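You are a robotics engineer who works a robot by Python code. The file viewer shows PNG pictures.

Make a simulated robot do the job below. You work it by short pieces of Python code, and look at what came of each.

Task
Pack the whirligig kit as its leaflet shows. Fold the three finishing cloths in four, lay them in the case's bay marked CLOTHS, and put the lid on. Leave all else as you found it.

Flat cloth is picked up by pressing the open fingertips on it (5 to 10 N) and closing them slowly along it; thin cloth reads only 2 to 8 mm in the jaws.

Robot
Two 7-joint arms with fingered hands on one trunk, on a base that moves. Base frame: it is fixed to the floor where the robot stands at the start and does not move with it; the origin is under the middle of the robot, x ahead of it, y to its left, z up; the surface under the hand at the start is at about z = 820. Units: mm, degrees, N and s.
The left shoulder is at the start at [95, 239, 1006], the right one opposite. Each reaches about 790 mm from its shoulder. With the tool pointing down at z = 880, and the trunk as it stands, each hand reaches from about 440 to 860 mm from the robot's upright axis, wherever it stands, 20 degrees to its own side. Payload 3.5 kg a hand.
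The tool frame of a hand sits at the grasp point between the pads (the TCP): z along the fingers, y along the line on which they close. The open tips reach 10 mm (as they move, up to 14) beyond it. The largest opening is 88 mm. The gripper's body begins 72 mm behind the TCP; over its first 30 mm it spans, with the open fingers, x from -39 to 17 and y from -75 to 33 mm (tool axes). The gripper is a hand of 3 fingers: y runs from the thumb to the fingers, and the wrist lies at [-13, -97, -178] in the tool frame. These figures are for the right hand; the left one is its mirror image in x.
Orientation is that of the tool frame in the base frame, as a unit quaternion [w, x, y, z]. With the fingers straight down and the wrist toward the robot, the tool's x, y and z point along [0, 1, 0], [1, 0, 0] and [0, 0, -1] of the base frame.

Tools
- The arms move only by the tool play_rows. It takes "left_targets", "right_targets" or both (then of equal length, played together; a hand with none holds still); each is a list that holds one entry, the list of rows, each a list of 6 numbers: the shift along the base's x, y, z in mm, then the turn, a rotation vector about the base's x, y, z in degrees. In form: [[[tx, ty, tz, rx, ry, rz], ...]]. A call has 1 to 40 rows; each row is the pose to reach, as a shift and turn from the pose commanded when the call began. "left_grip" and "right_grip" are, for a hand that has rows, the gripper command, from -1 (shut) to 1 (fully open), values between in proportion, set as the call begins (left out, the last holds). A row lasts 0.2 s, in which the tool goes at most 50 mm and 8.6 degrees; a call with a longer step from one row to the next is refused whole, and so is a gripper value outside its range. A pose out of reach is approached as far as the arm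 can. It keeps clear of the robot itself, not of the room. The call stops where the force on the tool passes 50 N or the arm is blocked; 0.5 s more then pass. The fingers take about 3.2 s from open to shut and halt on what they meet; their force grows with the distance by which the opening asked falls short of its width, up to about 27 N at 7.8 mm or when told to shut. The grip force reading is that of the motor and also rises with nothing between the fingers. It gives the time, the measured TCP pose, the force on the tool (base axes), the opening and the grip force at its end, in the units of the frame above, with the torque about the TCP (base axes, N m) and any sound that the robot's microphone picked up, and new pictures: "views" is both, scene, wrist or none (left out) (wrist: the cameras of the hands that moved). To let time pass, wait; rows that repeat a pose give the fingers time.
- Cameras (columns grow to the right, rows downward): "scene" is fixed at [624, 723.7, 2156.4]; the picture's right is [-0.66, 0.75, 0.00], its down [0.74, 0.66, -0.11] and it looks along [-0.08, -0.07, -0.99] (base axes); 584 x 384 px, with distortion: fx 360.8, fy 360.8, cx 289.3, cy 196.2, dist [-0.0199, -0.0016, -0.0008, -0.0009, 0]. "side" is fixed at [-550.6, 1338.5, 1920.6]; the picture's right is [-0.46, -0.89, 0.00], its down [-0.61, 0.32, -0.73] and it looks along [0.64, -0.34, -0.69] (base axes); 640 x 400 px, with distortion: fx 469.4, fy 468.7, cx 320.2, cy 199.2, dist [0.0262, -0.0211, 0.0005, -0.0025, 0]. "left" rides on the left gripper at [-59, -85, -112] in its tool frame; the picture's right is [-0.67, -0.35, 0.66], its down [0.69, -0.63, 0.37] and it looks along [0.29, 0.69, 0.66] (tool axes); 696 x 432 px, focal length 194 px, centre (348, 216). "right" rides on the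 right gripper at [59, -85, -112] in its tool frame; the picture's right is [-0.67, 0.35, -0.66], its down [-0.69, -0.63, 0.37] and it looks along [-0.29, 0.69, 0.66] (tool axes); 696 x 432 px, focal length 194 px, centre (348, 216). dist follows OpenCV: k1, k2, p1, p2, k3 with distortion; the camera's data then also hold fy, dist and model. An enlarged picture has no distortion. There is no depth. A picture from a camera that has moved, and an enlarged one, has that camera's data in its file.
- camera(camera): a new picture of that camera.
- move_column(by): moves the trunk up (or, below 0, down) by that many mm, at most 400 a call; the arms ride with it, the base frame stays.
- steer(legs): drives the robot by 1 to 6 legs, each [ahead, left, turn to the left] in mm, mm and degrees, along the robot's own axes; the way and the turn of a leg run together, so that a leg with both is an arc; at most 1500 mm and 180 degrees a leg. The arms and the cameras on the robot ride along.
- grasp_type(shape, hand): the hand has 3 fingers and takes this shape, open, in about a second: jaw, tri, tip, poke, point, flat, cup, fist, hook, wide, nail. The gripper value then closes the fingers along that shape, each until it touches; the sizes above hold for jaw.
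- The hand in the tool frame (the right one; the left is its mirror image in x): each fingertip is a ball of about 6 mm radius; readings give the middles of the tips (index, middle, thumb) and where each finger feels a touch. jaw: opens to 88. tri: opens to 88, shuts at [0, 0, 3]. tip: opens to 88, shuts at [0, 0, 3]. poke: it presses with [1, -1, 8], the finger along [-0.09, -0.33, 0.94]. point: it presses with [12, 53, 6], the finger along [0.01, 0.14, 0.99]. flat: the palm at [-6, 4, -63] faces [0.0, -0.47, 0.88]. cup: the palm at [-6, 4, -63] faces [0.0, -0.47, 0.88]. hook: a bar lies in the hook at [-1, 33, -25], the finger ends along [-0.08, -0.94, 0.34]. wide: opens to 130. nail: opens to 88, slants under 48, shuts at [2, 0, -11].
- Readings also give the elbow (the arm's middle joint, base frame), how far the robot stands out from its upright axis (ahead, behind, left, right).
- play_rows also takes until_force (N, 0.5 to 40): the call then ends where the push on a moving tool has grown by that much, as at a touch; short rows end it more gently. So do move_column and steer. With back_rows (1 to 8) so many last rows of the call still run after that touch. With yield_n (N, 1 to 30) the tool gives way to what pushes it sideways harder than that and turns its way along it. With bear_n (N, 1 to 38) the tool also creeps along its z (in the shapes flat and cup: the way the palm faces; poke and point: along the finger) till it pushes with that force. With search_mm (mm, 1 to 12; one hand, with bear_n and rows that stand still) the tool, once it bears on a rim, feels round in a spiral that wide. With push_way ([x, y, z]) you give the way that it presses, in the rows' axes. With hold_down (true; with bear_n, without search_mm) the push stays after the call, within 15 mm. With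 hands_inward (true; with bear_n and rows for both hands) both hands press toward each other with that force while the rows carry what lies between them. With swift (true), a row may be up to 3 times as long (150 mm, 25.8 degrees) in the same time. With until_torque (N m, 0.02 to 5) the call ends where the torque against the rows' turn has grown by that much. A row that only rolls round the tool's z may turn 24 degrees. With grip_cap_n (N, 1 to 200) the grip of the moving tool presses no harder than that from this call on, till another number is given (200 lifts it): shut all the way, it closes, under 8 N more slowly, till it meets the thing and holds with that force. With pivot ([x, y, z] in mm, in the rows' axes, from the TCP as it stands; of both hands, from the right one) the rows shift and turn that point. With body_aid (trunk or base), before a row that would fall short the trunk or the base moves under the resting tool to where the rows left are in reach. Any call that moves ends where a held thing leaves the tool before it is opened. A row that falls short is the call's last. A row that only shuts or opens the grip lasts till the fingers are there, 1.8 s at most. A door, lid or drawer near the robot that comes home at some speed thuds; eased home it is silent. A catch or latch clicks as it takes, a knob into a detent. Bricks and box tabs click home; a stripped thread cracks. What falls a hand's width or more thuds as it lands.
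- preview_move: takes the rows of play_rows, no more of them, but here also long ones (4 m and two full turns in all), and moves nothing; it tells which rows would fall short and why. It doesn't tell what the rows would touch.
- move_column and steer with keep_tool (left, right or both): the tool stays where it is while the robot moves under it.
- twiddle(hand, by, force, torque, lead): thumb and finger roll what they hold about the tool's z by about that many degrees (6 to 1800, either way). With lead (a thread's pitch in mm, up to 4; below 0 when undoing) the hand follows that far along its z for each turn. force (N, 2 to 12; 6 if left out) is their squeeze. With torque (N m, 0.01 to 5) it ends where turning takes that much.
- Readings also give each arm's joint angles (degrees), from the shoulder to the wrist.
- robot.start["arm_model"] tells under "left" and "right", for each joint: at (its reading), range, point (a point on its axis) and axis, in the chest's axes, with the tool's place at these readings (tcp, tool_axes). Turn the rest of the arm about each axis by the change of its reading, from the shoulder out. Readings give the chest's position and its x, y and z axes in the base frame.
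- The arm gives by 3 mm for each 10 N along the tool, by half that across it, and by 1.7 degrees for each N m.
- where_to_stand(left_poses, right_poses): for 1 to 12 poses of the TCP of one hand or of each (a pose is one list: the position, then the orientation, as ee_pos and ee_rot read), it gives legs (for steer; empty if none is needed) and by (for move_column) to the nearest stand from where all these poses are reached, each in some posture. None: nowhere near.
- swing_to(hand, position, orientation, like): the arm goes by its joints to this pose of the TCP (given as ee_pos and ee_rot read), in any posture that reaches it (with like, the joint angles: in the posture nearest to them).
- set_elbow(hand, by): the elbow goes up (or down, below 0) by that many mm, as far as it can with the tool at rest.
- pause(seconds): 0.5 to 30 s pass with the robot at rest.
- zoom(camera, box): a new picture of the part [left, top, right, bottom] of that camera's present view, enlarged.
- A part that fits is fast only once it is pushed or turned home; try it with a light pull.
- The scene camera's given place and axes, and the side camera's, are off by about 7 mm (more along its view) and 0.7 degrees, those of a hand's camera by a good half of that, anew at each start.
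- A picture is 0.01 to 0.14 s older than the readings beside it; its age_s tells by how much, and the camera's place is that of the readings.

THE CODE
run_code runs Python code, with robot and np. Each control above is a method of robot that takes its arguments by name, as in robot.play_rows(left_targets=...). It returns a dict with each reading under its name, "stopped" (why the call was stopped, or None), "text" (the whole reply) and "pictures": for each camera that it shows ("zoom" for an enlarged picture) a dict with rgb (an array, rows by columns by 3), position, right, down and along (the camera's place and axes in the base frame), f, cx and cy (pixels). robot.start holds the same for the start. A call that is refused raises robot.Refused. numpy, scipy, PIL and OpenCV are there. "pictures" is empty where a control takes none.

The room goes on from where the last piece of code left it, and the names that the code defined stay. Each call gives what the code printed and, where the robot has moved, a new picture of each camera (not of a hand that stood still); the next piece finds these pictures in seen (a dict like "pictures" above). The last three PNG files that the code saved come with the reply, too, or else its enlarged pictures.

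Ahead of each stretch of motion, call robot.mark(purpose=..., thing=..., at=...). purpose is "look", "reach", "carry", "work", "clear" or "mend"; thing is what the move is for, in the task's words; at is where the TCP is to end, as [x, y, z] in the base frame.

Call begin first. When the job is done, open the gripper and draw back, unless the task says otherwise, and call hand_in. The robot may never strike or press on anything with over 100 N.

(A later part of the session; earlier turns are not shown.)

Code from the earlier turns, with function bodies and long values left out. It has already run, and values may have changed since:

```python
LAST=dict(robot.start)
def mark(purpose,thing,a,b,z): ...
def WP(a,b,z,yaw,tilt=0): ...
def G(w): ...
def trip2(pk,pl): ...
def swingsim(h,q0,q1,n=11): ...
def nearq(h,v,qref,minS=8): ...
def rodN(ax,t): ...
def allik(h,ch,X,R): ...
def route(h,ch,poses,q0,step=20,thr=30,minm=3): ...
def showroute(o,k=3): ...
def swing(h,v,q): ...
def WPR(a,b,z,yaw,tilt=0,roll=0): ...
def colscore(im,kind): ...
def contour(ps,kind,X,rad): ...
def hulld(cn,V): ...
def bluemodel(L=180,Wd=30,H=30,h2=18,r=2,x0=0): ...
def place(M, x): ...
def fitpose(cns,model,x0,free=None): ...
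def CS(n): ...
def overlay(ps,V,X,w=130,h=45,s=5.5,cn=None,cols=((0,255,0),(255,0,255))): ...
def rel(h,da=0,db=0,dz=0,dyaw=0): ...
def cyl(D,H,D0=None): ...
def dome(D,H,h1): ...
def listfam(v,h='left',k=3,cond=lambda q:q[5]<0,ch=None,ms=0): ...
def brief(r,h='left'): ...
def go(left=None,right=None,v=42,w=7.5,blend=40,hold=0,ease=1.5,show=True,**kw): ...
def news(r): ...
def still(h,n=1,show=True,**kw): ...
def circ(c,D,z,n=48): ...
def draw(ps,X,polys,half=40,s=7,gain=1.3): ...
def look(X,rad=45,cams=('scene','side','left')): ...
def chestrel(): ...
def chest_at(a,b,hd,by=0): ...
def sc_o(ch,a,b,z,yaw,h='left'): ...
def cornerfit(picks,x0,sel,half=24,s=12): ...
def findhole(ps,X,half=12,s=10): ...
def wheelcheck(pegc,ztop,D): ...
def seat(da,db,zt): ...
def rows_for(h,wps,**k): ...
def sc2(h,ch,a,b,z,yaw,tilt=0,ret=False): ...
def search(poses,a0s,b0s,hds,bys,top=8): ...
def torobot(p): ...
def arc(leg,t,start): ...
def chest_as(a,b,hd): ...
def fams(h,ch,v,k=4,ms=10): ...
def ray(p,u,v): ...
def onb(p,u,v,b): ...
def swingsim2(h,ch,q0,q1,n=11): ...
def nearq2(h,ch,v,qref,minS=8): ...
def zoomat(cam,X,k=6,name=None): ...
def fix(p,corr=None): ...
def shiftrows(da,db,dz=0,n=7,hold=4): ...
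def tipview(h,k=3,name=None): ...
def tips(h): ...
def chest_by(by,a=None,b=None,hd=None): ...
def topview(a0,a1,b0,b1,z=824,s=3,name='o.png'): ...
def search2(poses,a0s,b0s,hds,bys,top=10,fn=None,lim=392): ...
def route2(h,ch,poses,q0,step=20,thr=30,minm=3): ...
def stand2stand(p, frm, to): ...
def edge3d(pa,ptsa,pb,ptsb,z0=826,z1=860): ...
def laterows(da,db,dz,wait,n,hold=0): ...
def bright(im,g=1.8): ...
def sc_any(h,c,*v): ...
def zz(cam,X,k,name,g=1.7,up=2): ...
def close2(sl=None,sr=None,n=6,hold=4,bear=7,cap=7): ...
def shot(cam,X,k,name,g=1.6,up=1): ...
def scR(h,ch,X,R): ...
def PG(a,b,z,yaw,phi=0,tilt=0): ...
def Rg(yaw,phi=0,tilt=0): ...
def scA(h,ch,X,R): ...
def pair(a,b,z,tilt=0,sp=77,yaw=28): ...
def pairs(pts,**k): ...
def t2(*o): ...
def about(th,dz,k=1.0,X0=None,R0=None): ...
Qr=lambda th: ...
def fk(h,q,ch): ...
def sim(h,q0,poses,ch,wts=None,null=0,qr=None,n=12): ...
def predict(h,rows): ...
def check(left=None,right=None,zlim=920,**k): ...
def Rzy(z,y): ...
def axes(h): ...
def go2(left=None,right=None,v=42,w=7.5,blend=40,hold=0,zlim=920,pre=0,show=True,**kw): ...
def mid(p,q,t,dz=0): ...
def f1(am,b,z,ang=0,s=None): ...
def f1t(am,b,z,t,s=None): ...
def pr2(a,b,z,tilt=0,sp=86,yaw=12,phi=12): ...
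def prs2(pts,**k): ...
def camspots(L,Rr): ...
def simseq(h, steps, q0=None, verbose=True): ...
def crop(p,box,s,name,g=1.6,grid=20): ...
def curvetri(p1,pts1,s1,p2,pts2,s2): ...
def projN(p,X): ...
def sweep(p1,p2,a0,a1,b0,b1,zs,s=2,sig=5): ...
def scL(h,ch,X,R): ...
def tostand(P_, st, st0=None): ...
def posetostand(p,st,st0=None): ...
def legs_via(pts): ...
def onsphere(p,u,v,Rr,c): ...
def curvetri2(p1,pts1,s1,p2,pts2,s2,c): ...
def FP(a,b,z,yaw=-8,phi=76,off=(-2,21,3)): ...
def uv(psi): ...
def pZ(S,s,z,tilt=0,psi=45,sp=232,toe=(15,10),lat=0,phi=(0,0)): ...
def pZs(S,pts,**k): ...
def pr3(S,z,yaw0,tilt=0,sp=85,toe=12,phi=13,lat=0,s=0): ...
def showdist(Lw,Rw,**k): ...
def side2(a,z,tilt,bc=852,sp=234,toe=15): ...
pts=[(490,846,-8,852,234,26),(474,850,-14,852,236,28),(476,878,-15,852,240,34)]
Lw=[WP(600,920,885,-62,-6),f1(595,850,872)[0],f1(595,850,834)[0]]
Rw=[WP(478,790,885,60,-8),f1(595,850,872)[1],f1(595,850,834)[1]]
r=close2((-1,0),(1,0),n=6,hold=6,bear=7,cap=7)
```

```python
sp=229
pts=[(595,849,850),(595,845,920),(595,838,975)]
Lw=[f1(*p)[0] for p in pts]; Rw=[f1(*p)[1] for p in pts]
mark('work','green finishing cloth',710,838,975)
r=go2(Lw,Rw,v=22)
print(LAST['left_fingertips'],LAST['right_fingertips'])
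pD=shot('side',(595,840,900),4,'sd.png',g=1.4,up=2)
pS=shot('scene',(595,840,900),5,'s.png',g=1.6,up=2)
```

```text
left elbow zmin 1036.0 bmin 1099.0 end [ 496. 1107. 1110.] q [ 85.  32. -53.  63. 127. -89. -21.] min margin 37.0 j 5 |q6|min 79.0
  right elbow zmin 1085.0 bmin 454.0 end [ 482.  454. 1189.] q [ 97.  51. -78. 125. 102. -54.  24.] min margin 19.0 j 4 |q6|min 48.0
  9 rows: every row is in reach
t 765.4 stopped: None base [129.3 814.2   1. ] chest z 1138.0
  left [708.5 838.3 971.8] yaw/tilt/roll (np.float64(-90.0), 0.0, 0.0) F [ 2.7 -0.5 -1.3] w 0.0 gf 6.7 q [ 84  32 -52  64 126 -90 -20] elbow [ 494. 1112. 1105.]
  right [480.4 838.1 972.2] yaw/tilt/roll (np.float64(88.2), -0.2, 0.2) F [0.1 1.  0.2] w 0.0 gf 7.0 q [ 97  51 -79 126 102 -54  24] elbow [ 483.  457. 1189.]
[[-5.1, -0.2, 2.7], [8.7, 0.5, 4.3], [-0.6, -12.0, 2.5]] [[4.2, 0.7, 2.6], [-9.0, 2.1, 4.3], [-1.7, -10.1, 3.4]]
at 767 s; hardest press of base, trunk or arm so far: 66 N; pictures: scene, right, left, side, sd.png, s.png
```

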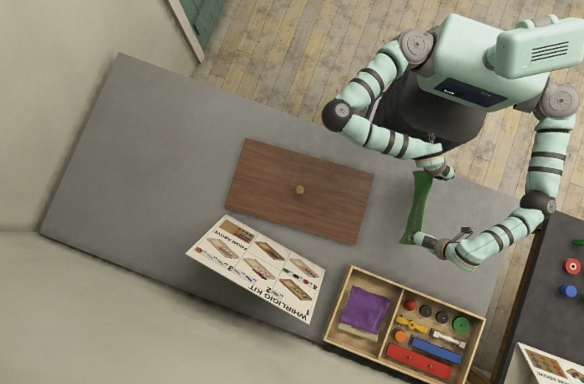

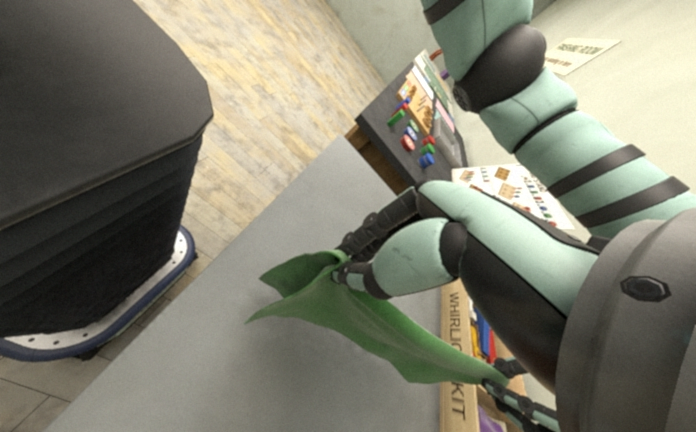

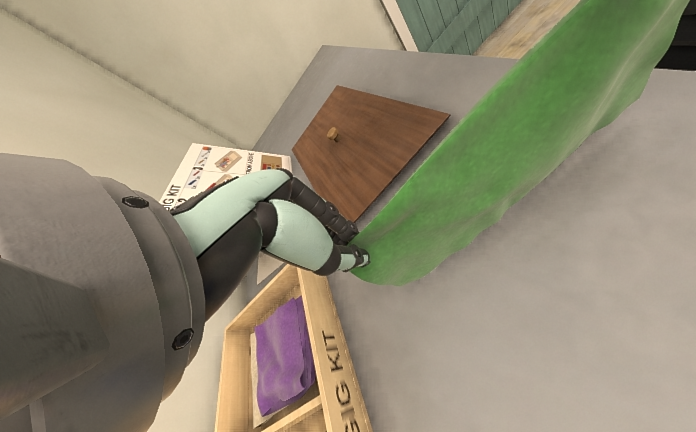

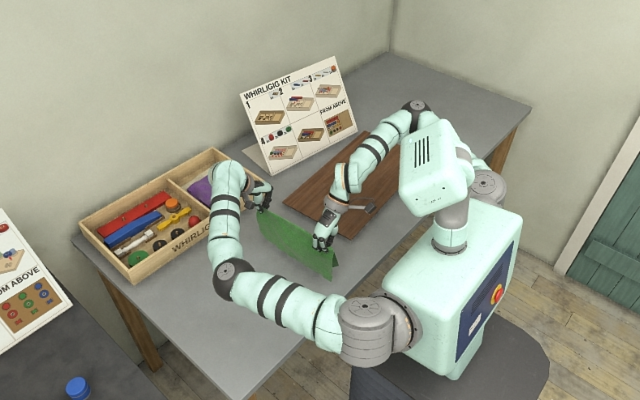

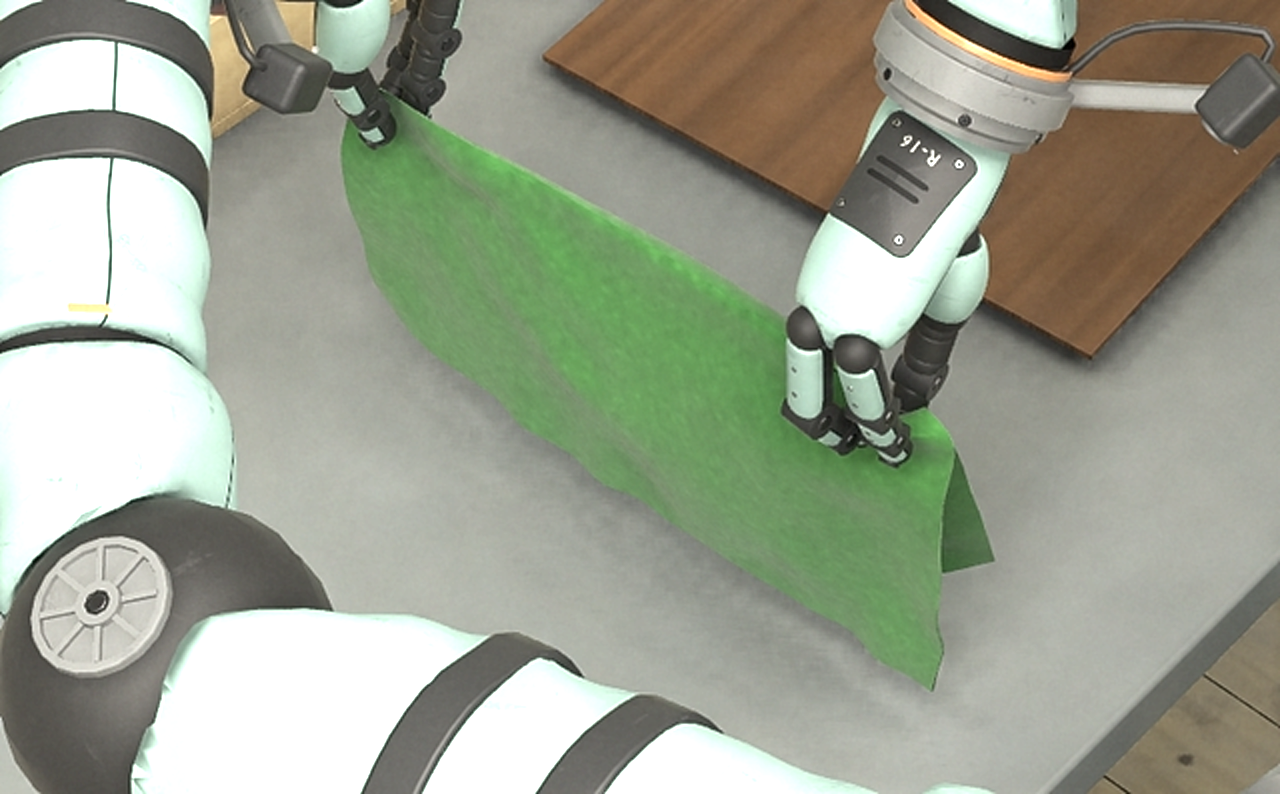

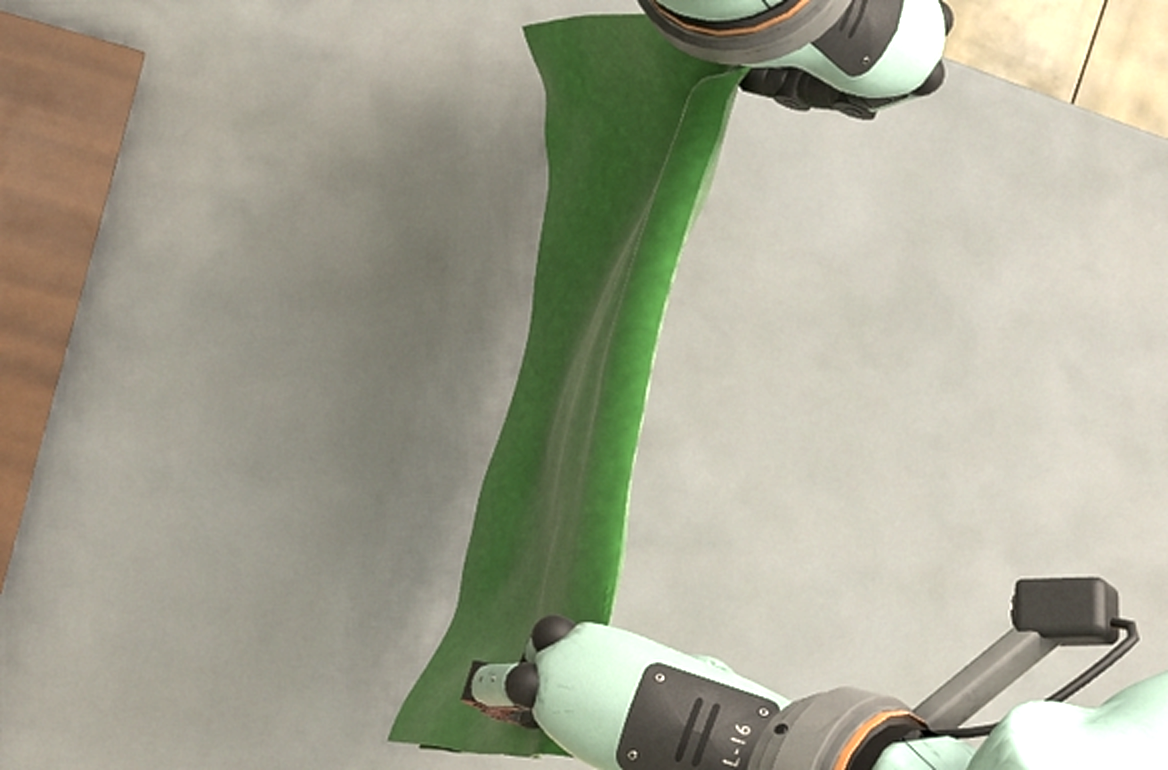

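```python
pts=[(595,842,947,0),(595,872,923,2),(595,925,882,4),(595,975,843,6)]
Lw=[f1t(*p)[0] for p in pts]; Rw=[f1t(*p)[1] for p in pts]
mark('work','green finishing cloth',710,975,843)
r=go2(Lw,Rw,v=18,blend=20)
if r is not None:
    topview(400,900,700,1100,s=2,name='o.png')
    pD=shot('side',(595,900,830),4,'sd.png',g=1.4,up=2)
```

```text
left elbow zmin 1027.0 bmin 1110.0 end [ 448. 1181. 1027.] q [ 63.  40. -44.  61. 129. -87. -47.] min margin 35.0 j 5 |q6|min 86.0
  right elbow zmin 1104.0 bmin 455.0 end [ 508.  618. 1104.] q [ 92.  16. -88.  96.  85. -54.  34.] min margin 18.0 j 4 |q6|min 52.0
  13 rows: every row is in reach
t 769.9 stopped: None base [129.3 814.2   1. ] chest z 1138.7
  left [709.6 976.4 841.9] yaw/tilt/roll (np.float64(-90.1), 6.0, 0.1) F [-0.8 -1.2 -2. ] w 0.0 gf 7.2 q [ 64  40 -44  60 129 -87 -47] elbow [ 447. 1182. 1029.]
  right [481.1 976.  842.7] yaw/tilt/roll (np.float64(85.9), -5.7, 0.0) F [0.5 0.  1. ] w 0.0 gf 7.3 q [ 92  16 -88  96  85 -54  34] elbow [ 506.  618. 1104.]
at 770 s; hardest press of base, trunk or arm so far: 66 N; pictures: scene, right, left, side, o.png, sd.png
```

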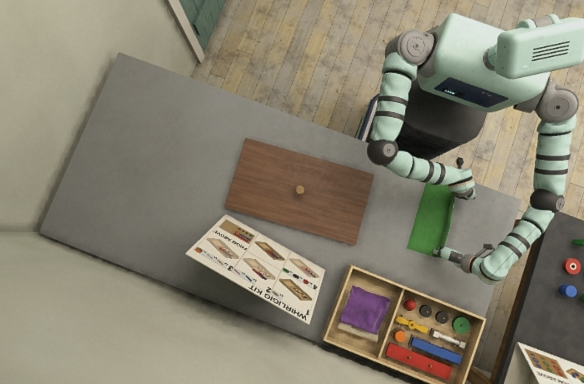

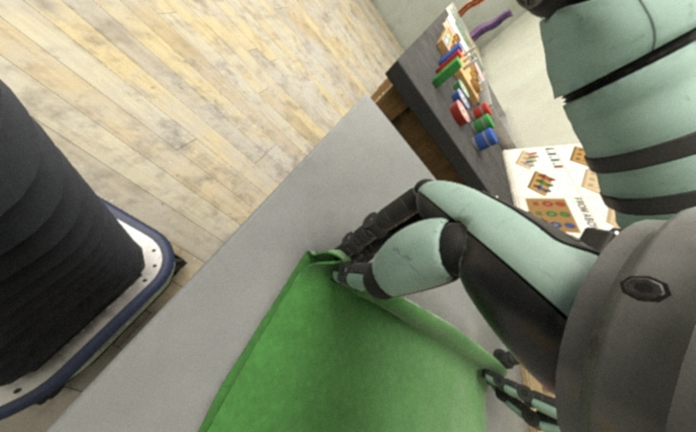

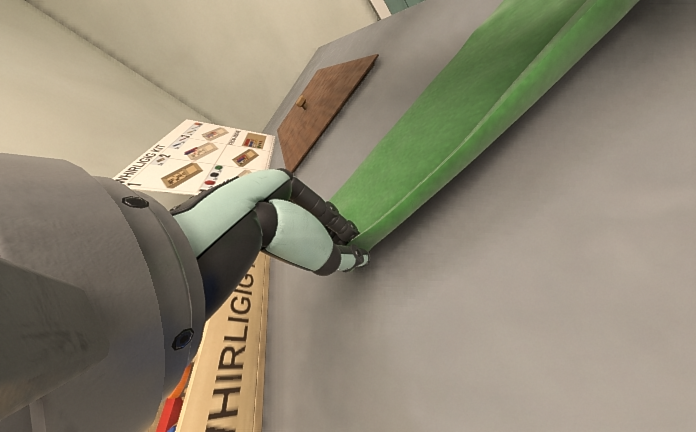

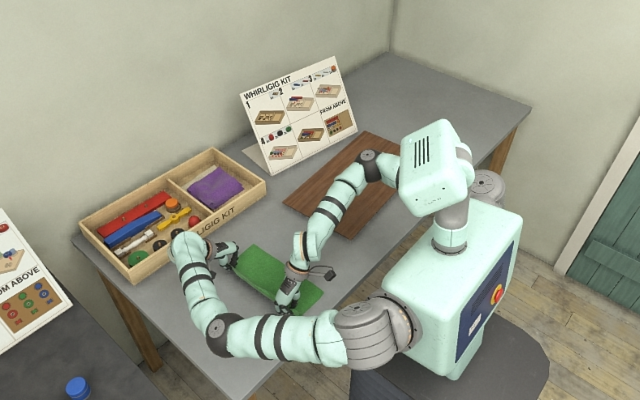

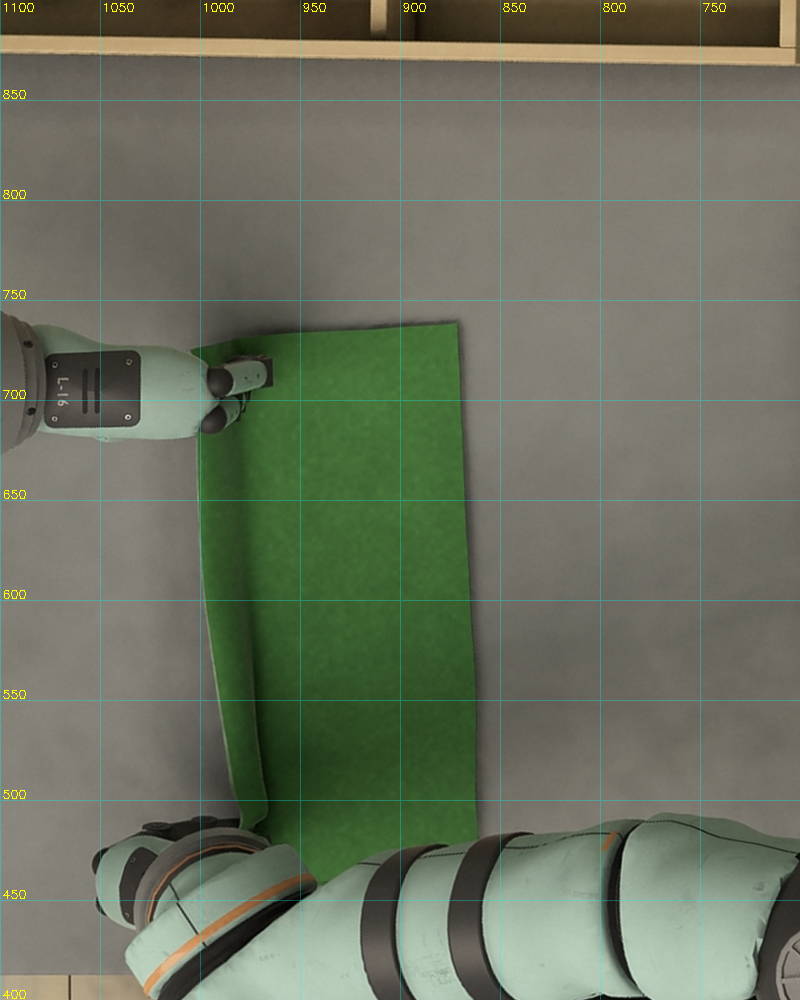

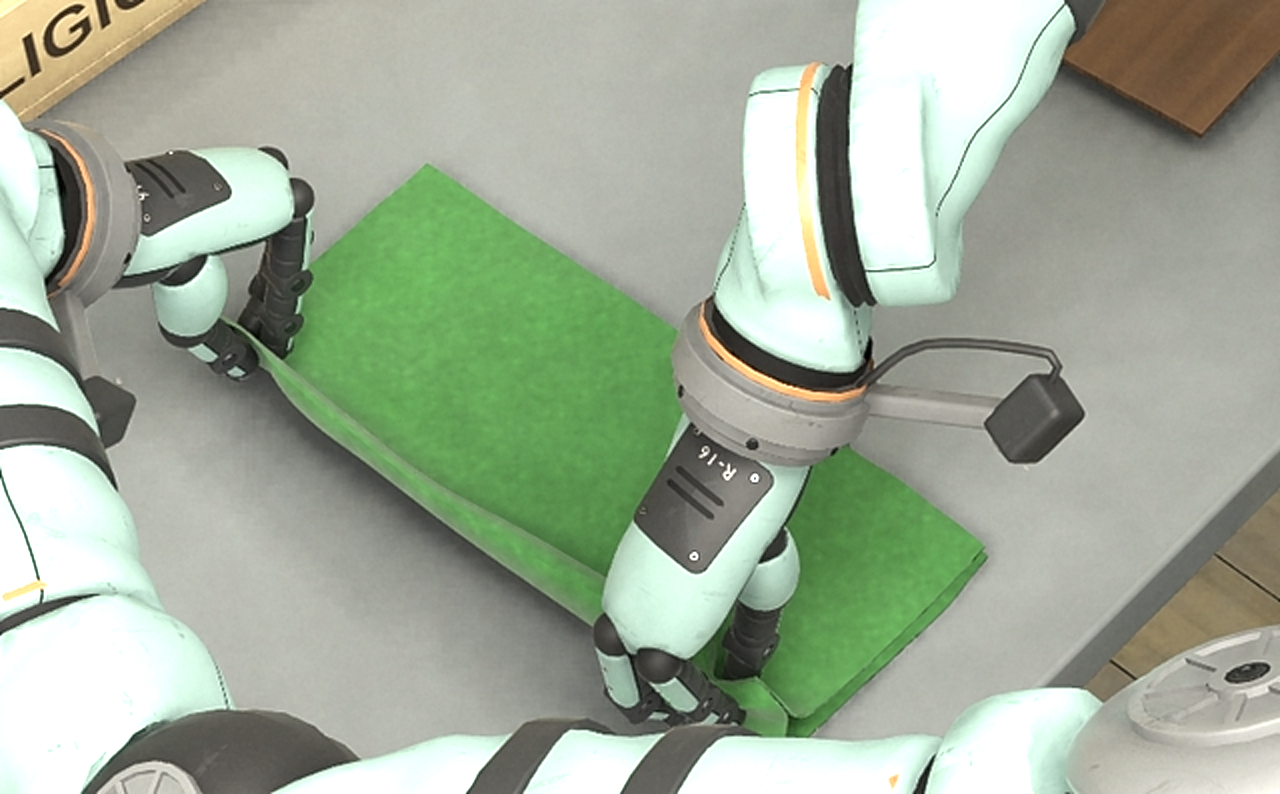

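```python
pts=[(595,997,845,6),(595,1008,856,6),(595,1008,885,6)]
Lw=[f1t(*p)[0] for p in pts]; Rw=[f1t(*p)[1] for p in pts]
mark('clear','green finishing cloth',710,1008,885)
r=go2(Lw,Rw,v=7,blend=8,left_grip=G(36),right_grip=G(36))
if r is not None:
    topview(400,900,700,1100,s=2,name='o.png')
    pD=shot('side',(595,920,830),4,'sd.png',g=1.4,up=2)
```

```text
left elbow zmin 1028.0 bmin 1182.0 end [ 445. 1204. 1050.] q [ 65.  46. -43.  63. 135. -93. -44.] min margin 29.0 j 5 |q6|min 88.0
  right elbow zmin 1103.0 bmin 619.0 end [ 505.  647. 1130.] q [ 97.  12. -84.  92.  92. -57.  33.] min margin 34.0 j 2 |q6|min 54.0
  11 rows: every row is in reach
t 773.3 stopped: None base [129.3 814.2   1. ] chest z 1138.7
  left [ 709.2 1006.8  885.5] yaw/tilt/roll (np.float64(-90.1), 6.0, 0.1) F [-1.2 -1.1 -3.2] w 33.9 gf 0.1 q [ 65  46 -43  63 134 -93 -43] elbow [ 443. 1204. 1050.]
  right [ 480.2 1007.7  885.2] yaw/tilt/roll (np.float64(85.9), -6.3, 0.0) F [ 1.3  0.1 -0.1] w 33.9 gf 0.0 q [ 97  12 -84  92  92 -58  34] elbow [ 503.  648. 1131.]
at 773 s; hardest press of base, trunk or arm so far: 66 N; pictures: scene, right, left, side, o.png, sd.png
```

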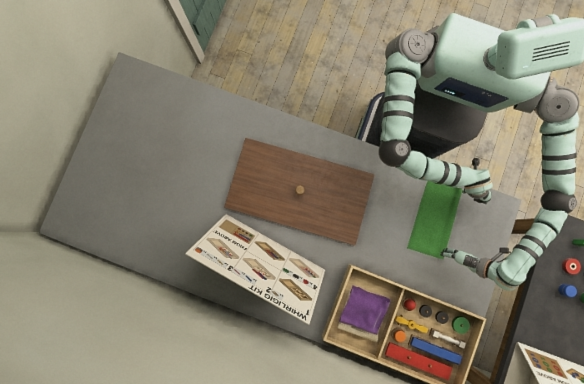

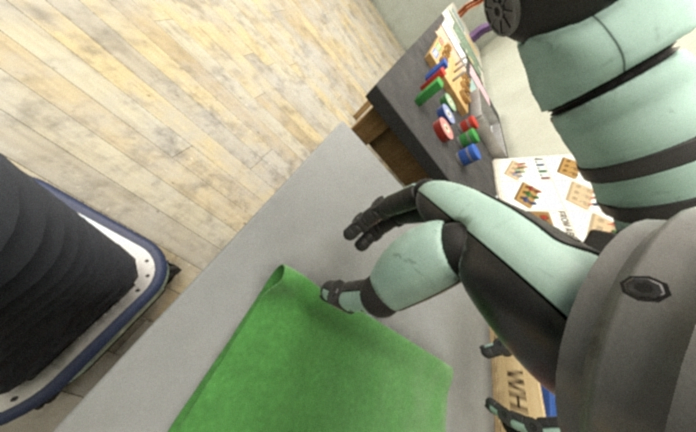

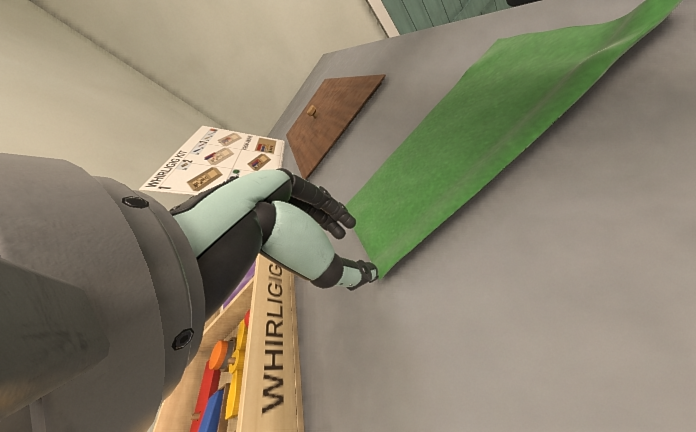

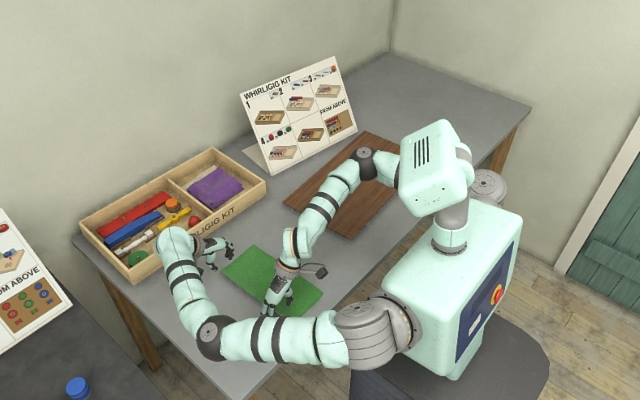

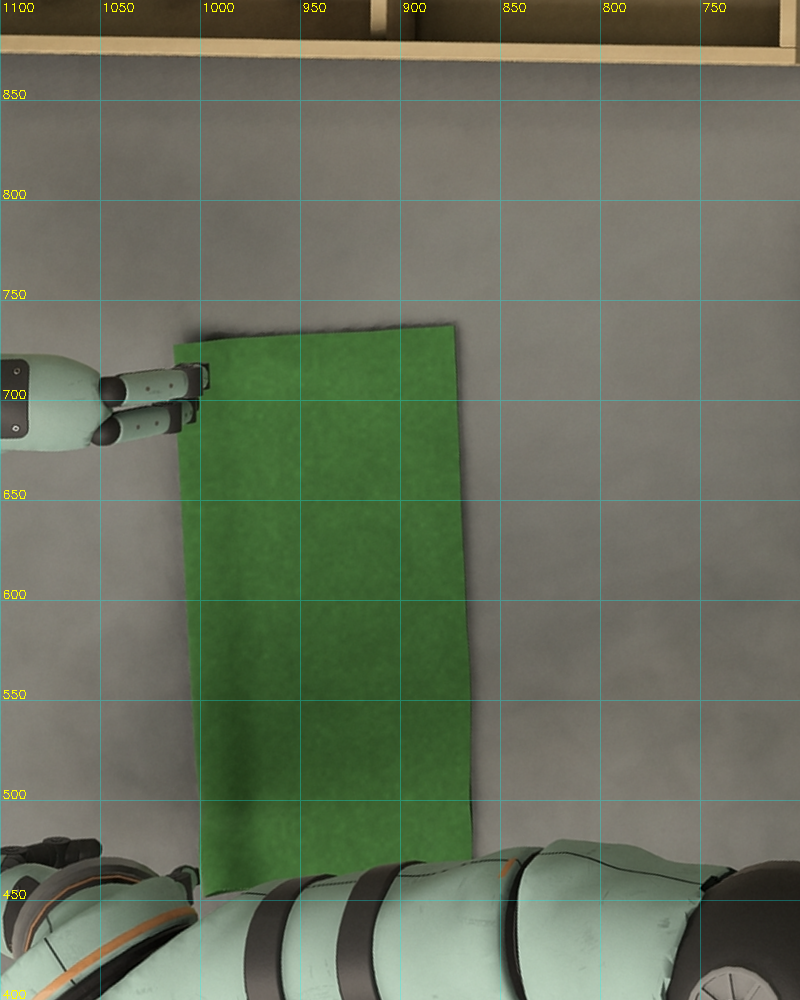

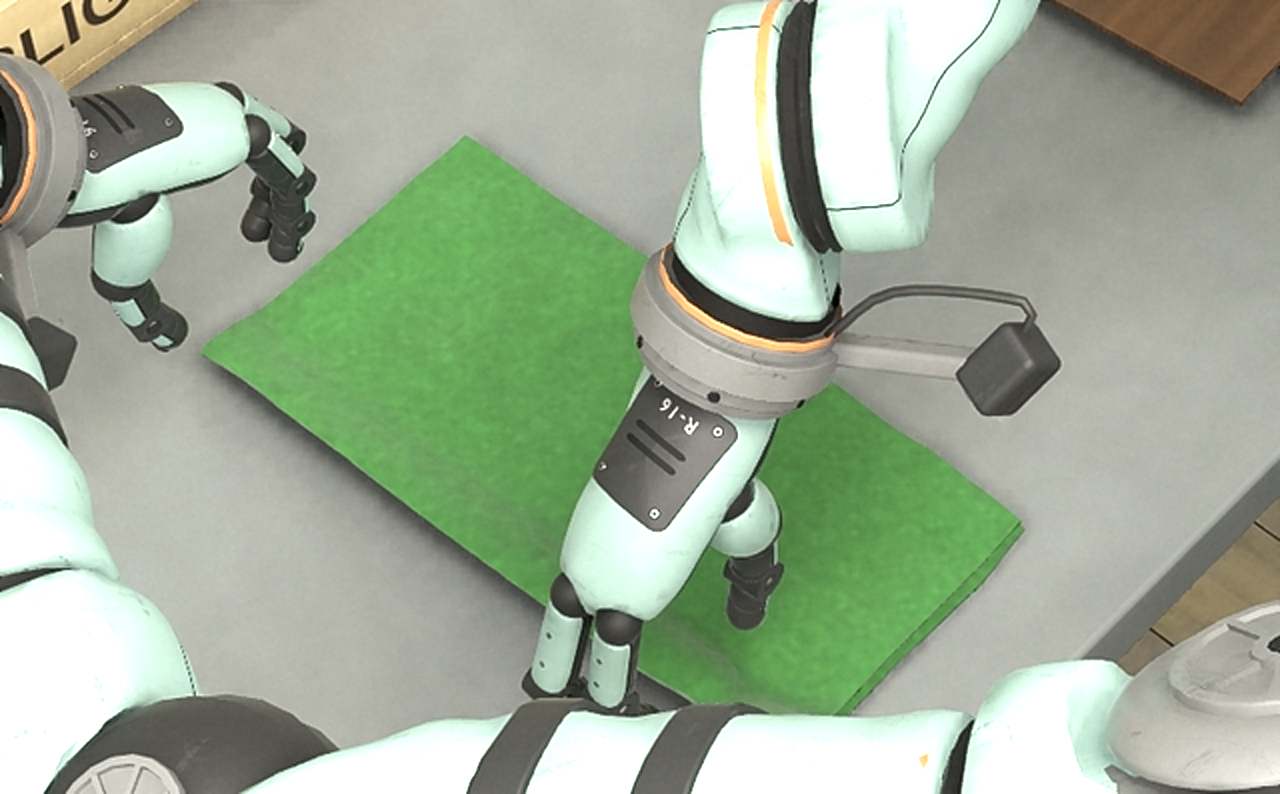

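```python
SG=(597,934); K3=dict(sp=87,toe=12,phi=12)
mark('reach','green finishing cloth',597,934,834)
Lw=[PG(660,1000,885,-50,-5,4),pr3(SG,870,2.5,**K3)[0],pr3(SG,834,2.5,**K3)[0]]
Rw=[PG(545,925,885,48,5,-2),pr3(SG,870,2.5,**K3)[1],pr3(SG,834,2.5,**K3)[1]]
showdist(Lw,Rw,v=36,w=7.5,blend=25)
r=go2(Lw,Rw,v=36,blend=25,left_grip=G(62),right_grip=G(62))
if r is not None:
    print(tips('left'),tips('right'))
    topview(400,900,700,1100,s=2,name='o.png')
```

```text
[(222, 279), (203, 260), (184, 240), (167, 220), (151, 200), (137, 179), (123, 156), (109, 132), (97, 108), (89, 85), (86, 66), (87, 55), (87, 55)]
  left elbow zmin 1021.0 bmin 1207.0 end [ 353. 1283. 1021.] q [ 45.  61. -50. 122.  58. -71.  84.] min margin 21.0 j 4 |q6|min 57.0
  right elbow zmin 1081.0 bmin 539.0 end [ 503.  540. 1081.] q [ 83.  29. -87. 103.  57. -74. 118.] min margin 36.0 j 2 |q6|min 57.0
  13 rows: every row is in reach
t 777.1 stopped: None base [129.3 814.2   1. ] chest z 1138.1
  left [596.3 977.6 834.9] yaw/tilt/roll (np.float64(-9.5), 0.1, -12.1) F [ 0.9 -0.8 -1.8] w 63.8 gf 0.1 q [ 45  62 -52 122  58 -70  85] elbow [ 353. 1285. 1025.]
  right [598.3 889.9 834. ] yaw/tilt/roll (np.float64(14.4), 0.2, 11.9) F [-1.4 -0.4  2.4] w 63.6 gf 0.1 q [ 83  29 -86 103  57 -75 118] elbow [ 501.  540. 1080.]
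[[632.1 965.3 832.4]
 [634.8 980.1 829.7]
 [558.5 982.9 831.8]] [[633.2 904.3 831. ]
 [636.3 891.1 829.3]
 [562.  881.4 830.6]]
at 777 s; hardest press of base, trunk or arm so far: 66 N; pictures: scene, right, left, side, o.png
```

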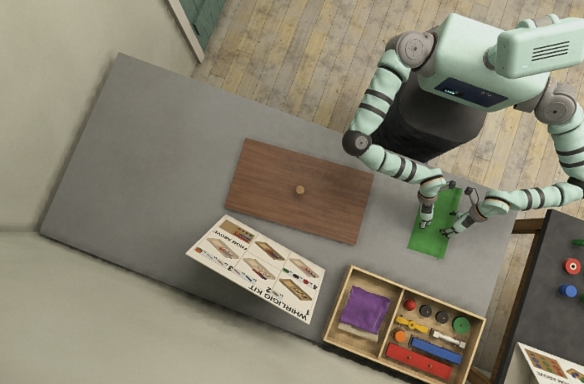

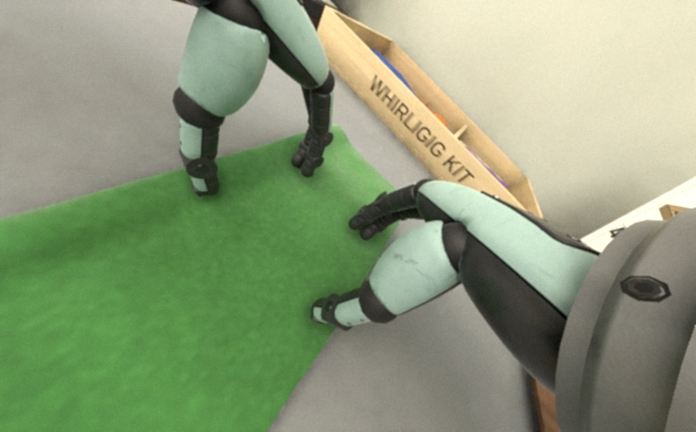

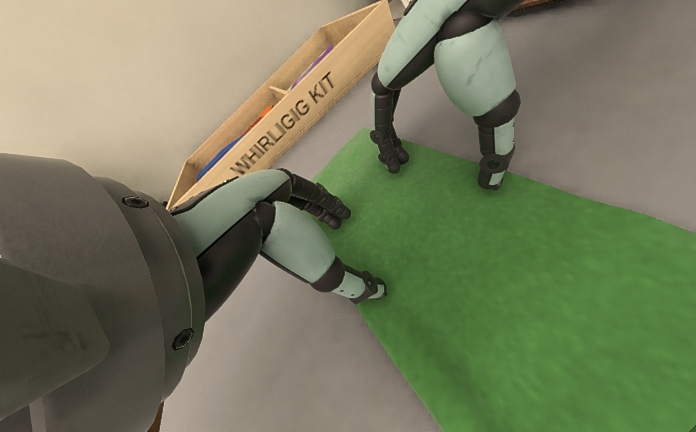

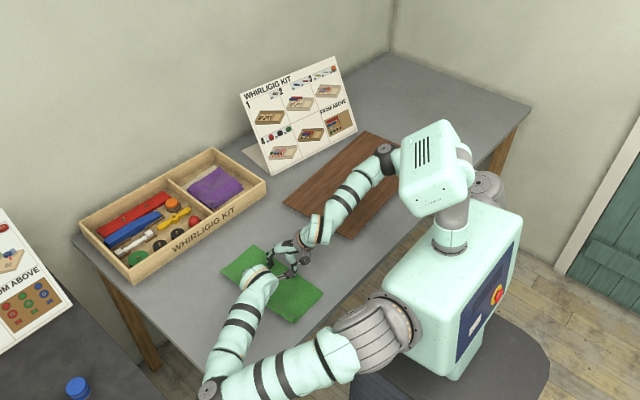

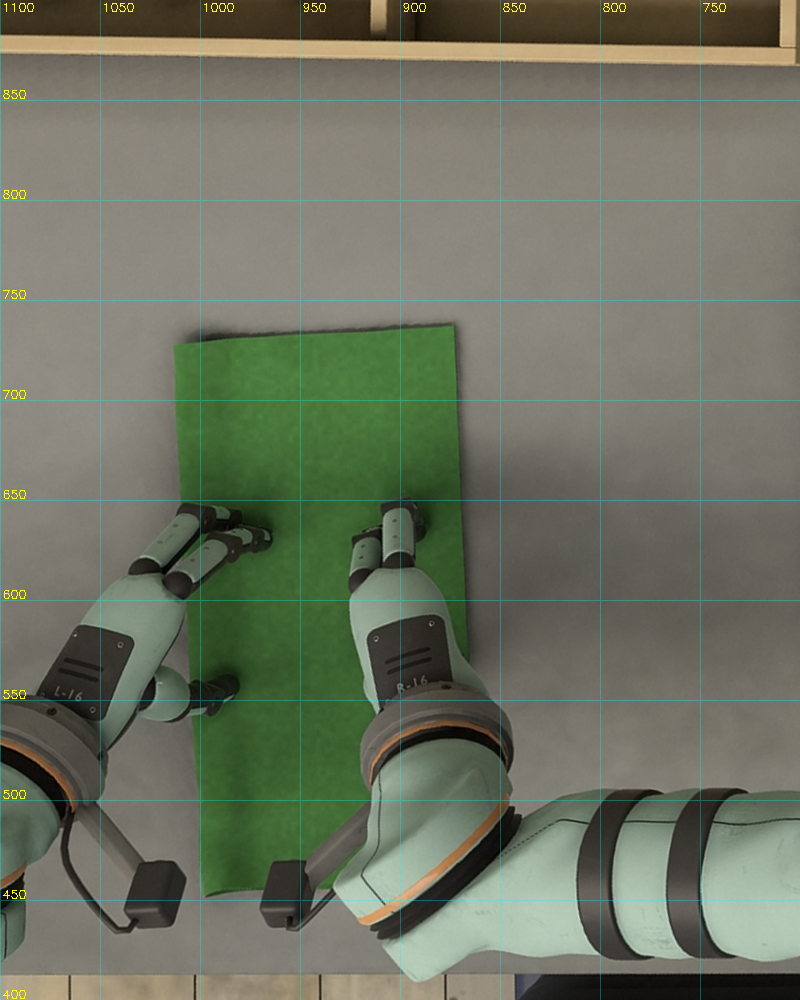

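```python
mark('work','green finishing cloth',597,934,831)
r=still(['left','right'],3,bear_n=9)
r=close2((0,-1),(0,1),n=6,hold=8,bear=9,cap=9)
p=shot('scene',(598,880,830),6,'s.png',g=1.4,up=2)
p=shot('side',(598,920,830),5,'sd.png',g=1.4,up=2)
```

```text
t 778.1 stopped: None base [129.3 814.2   1. ] chest z 1138.3
  left [595.9 976.6 832. ] yaw/tilt/roll (np.float64(-9.3), 0.9, -11.8) F [-0.3  1.1  7.9] w 63.6 gf 0.0 q [ 45  61 -52 122  56 -70  85] elbow [ 352. 1283. 1021.]
  right [598.1 890.1 832.7] yaw/tilt/roll (np.float64(14.4), 0.6, 11.7) F [-0.8 -0.6  7.4] w 63.6 gf 0.1 q [ 83  29 -86 103  56 -75 118] elbow [ 501.  540. 1078.]
  >> {'hardest press of base, trunk or arm so far': '66 N'}
t 784.3 stopped: None base [129.3 814.2   1. ] chest z 1138.2
  left [596.1 974.  830.9] yaw/tilt/roll (np.float64(-9.6), 0.8, -12.0) F [-0.4 -1.9  7.2] w 16.8 gf 9.5 q [ 45  60 -52 121  56 -70  85] elbow [ 353. 1282. 1020.]
  right [598.  892.  832.5] yaw/tilt/roll (np.float64(14.5), 0.3, 11.9) F [-0.5  2.3 11.5] w 4.2 gf 9.0 q [ 83  29 -86 102  56 -74 117] elbow [ 501.  542. 1077.]
  >> {'hardest press of base, trunk or arm so far': '66 N'}
left tips [[-6.2, 0.7, 3.4], [8.2, 29.3, 0.5], [-0.1, -10.2, 2.2]]
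right tips [[3.1, 1.1, 2.9], [-8.5, 11.3, 2.1], [-1.1, -12.0, 3.2]]
at 784 s; hardest press of base, trunk or arm so far: 66 N; pictures: scene, right, left, side, s.png, sd.png
```

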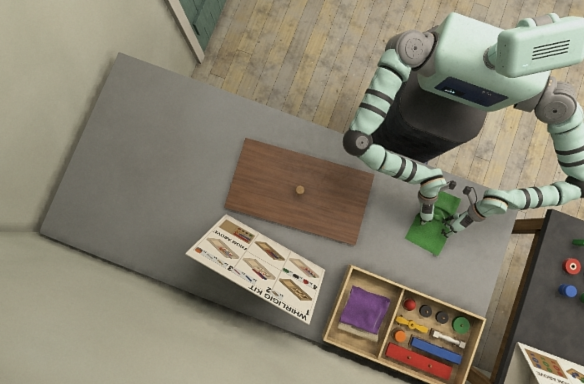

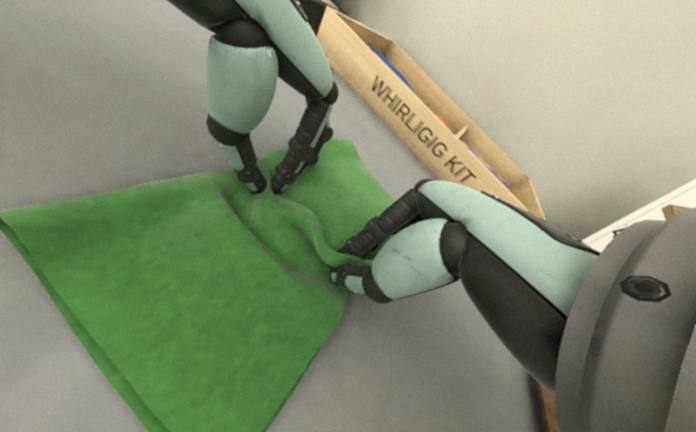

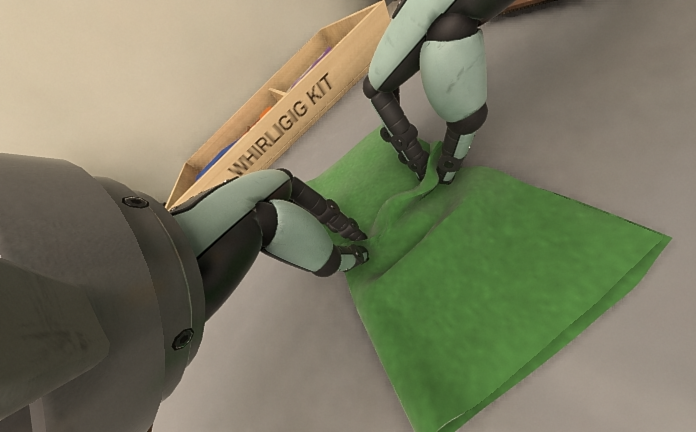

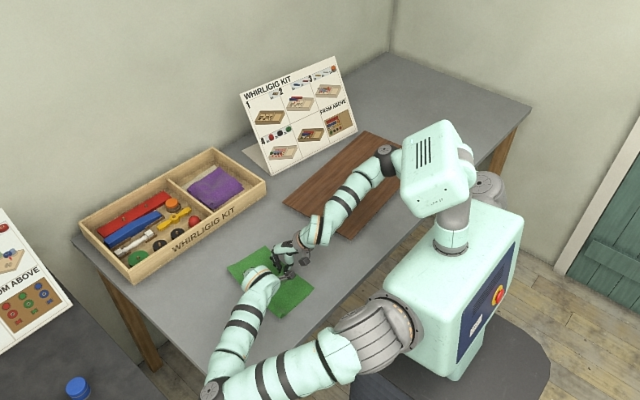

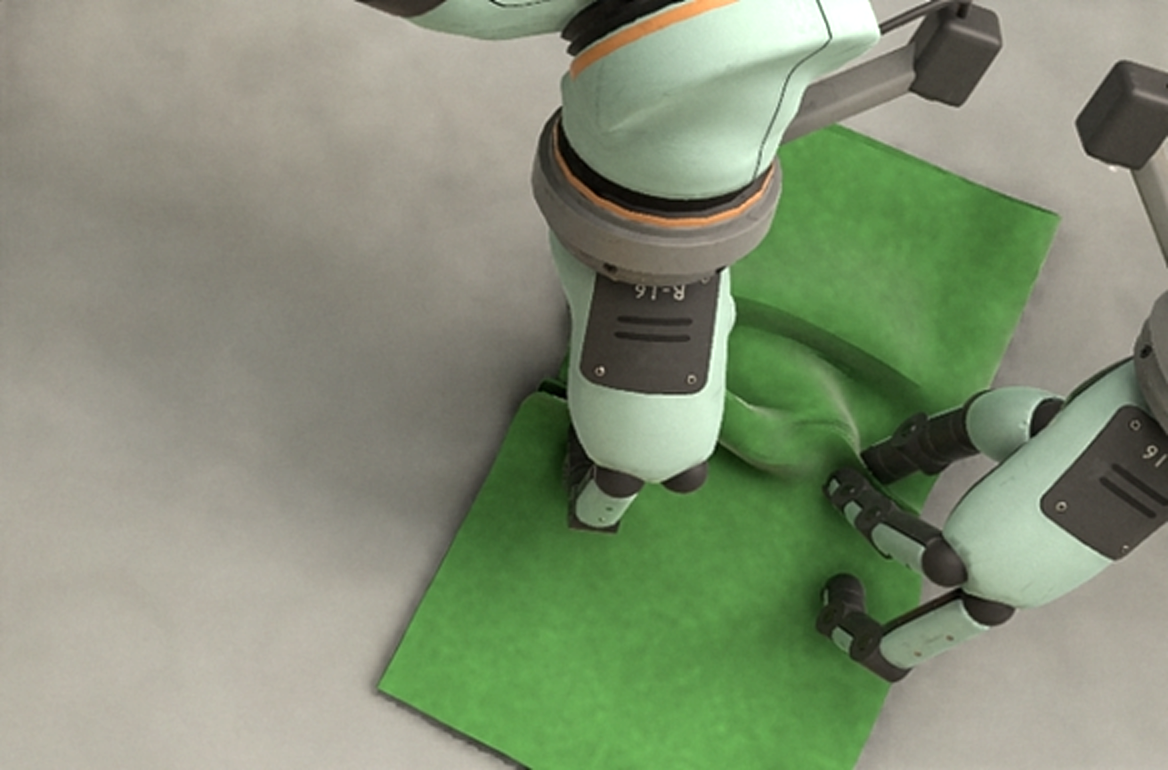

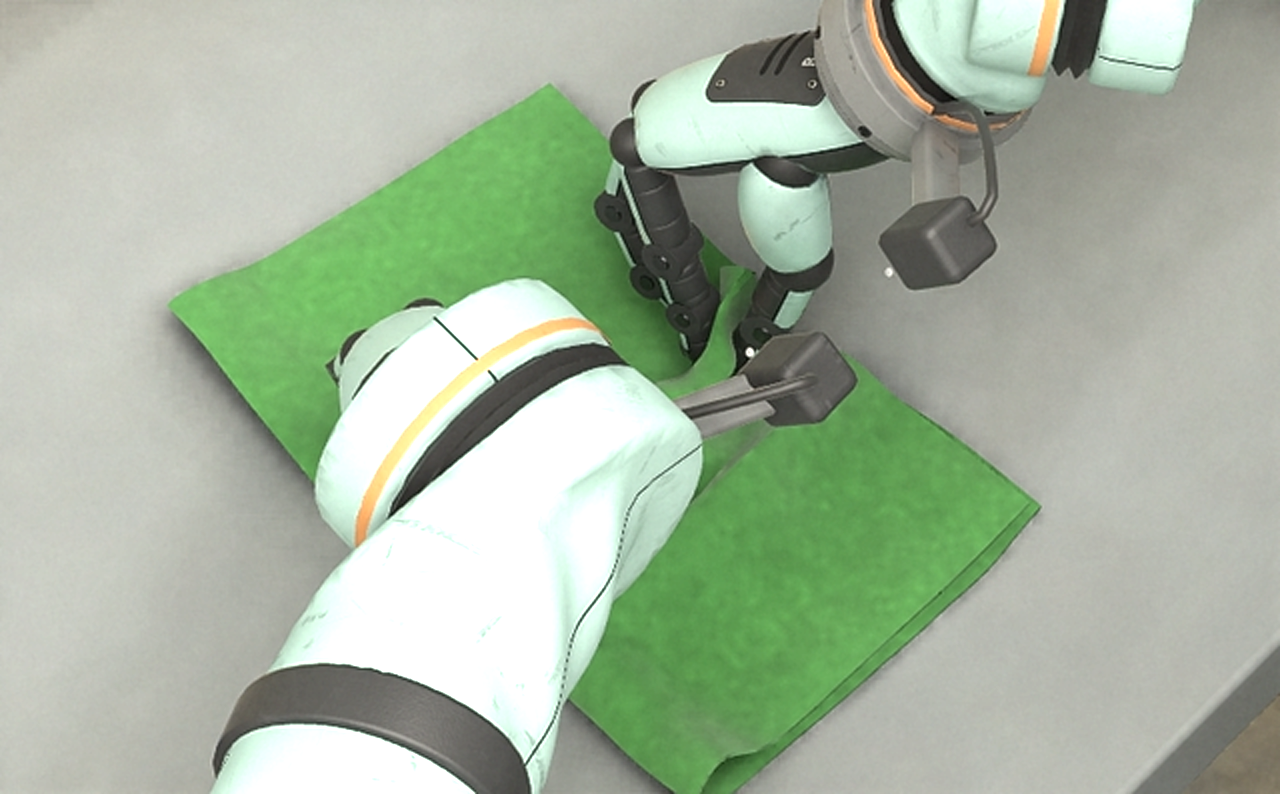

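```python
p=shot('right',(596,974,835),5,'r.png',g=1.4,up=2); p=shot('left',(596,974,835),4,'l.png',g=1.4,up=2)
topview(440,780,820,1060,s=3,name='o.png')
print(LAST.get('left_touch'))
```

```text
[[-8.0, 19.3, 11.1], None, None]
at 784 s; hardest press of base, trunk or arm so far: 66 N; pictures: r.png, l.png, o.png
```

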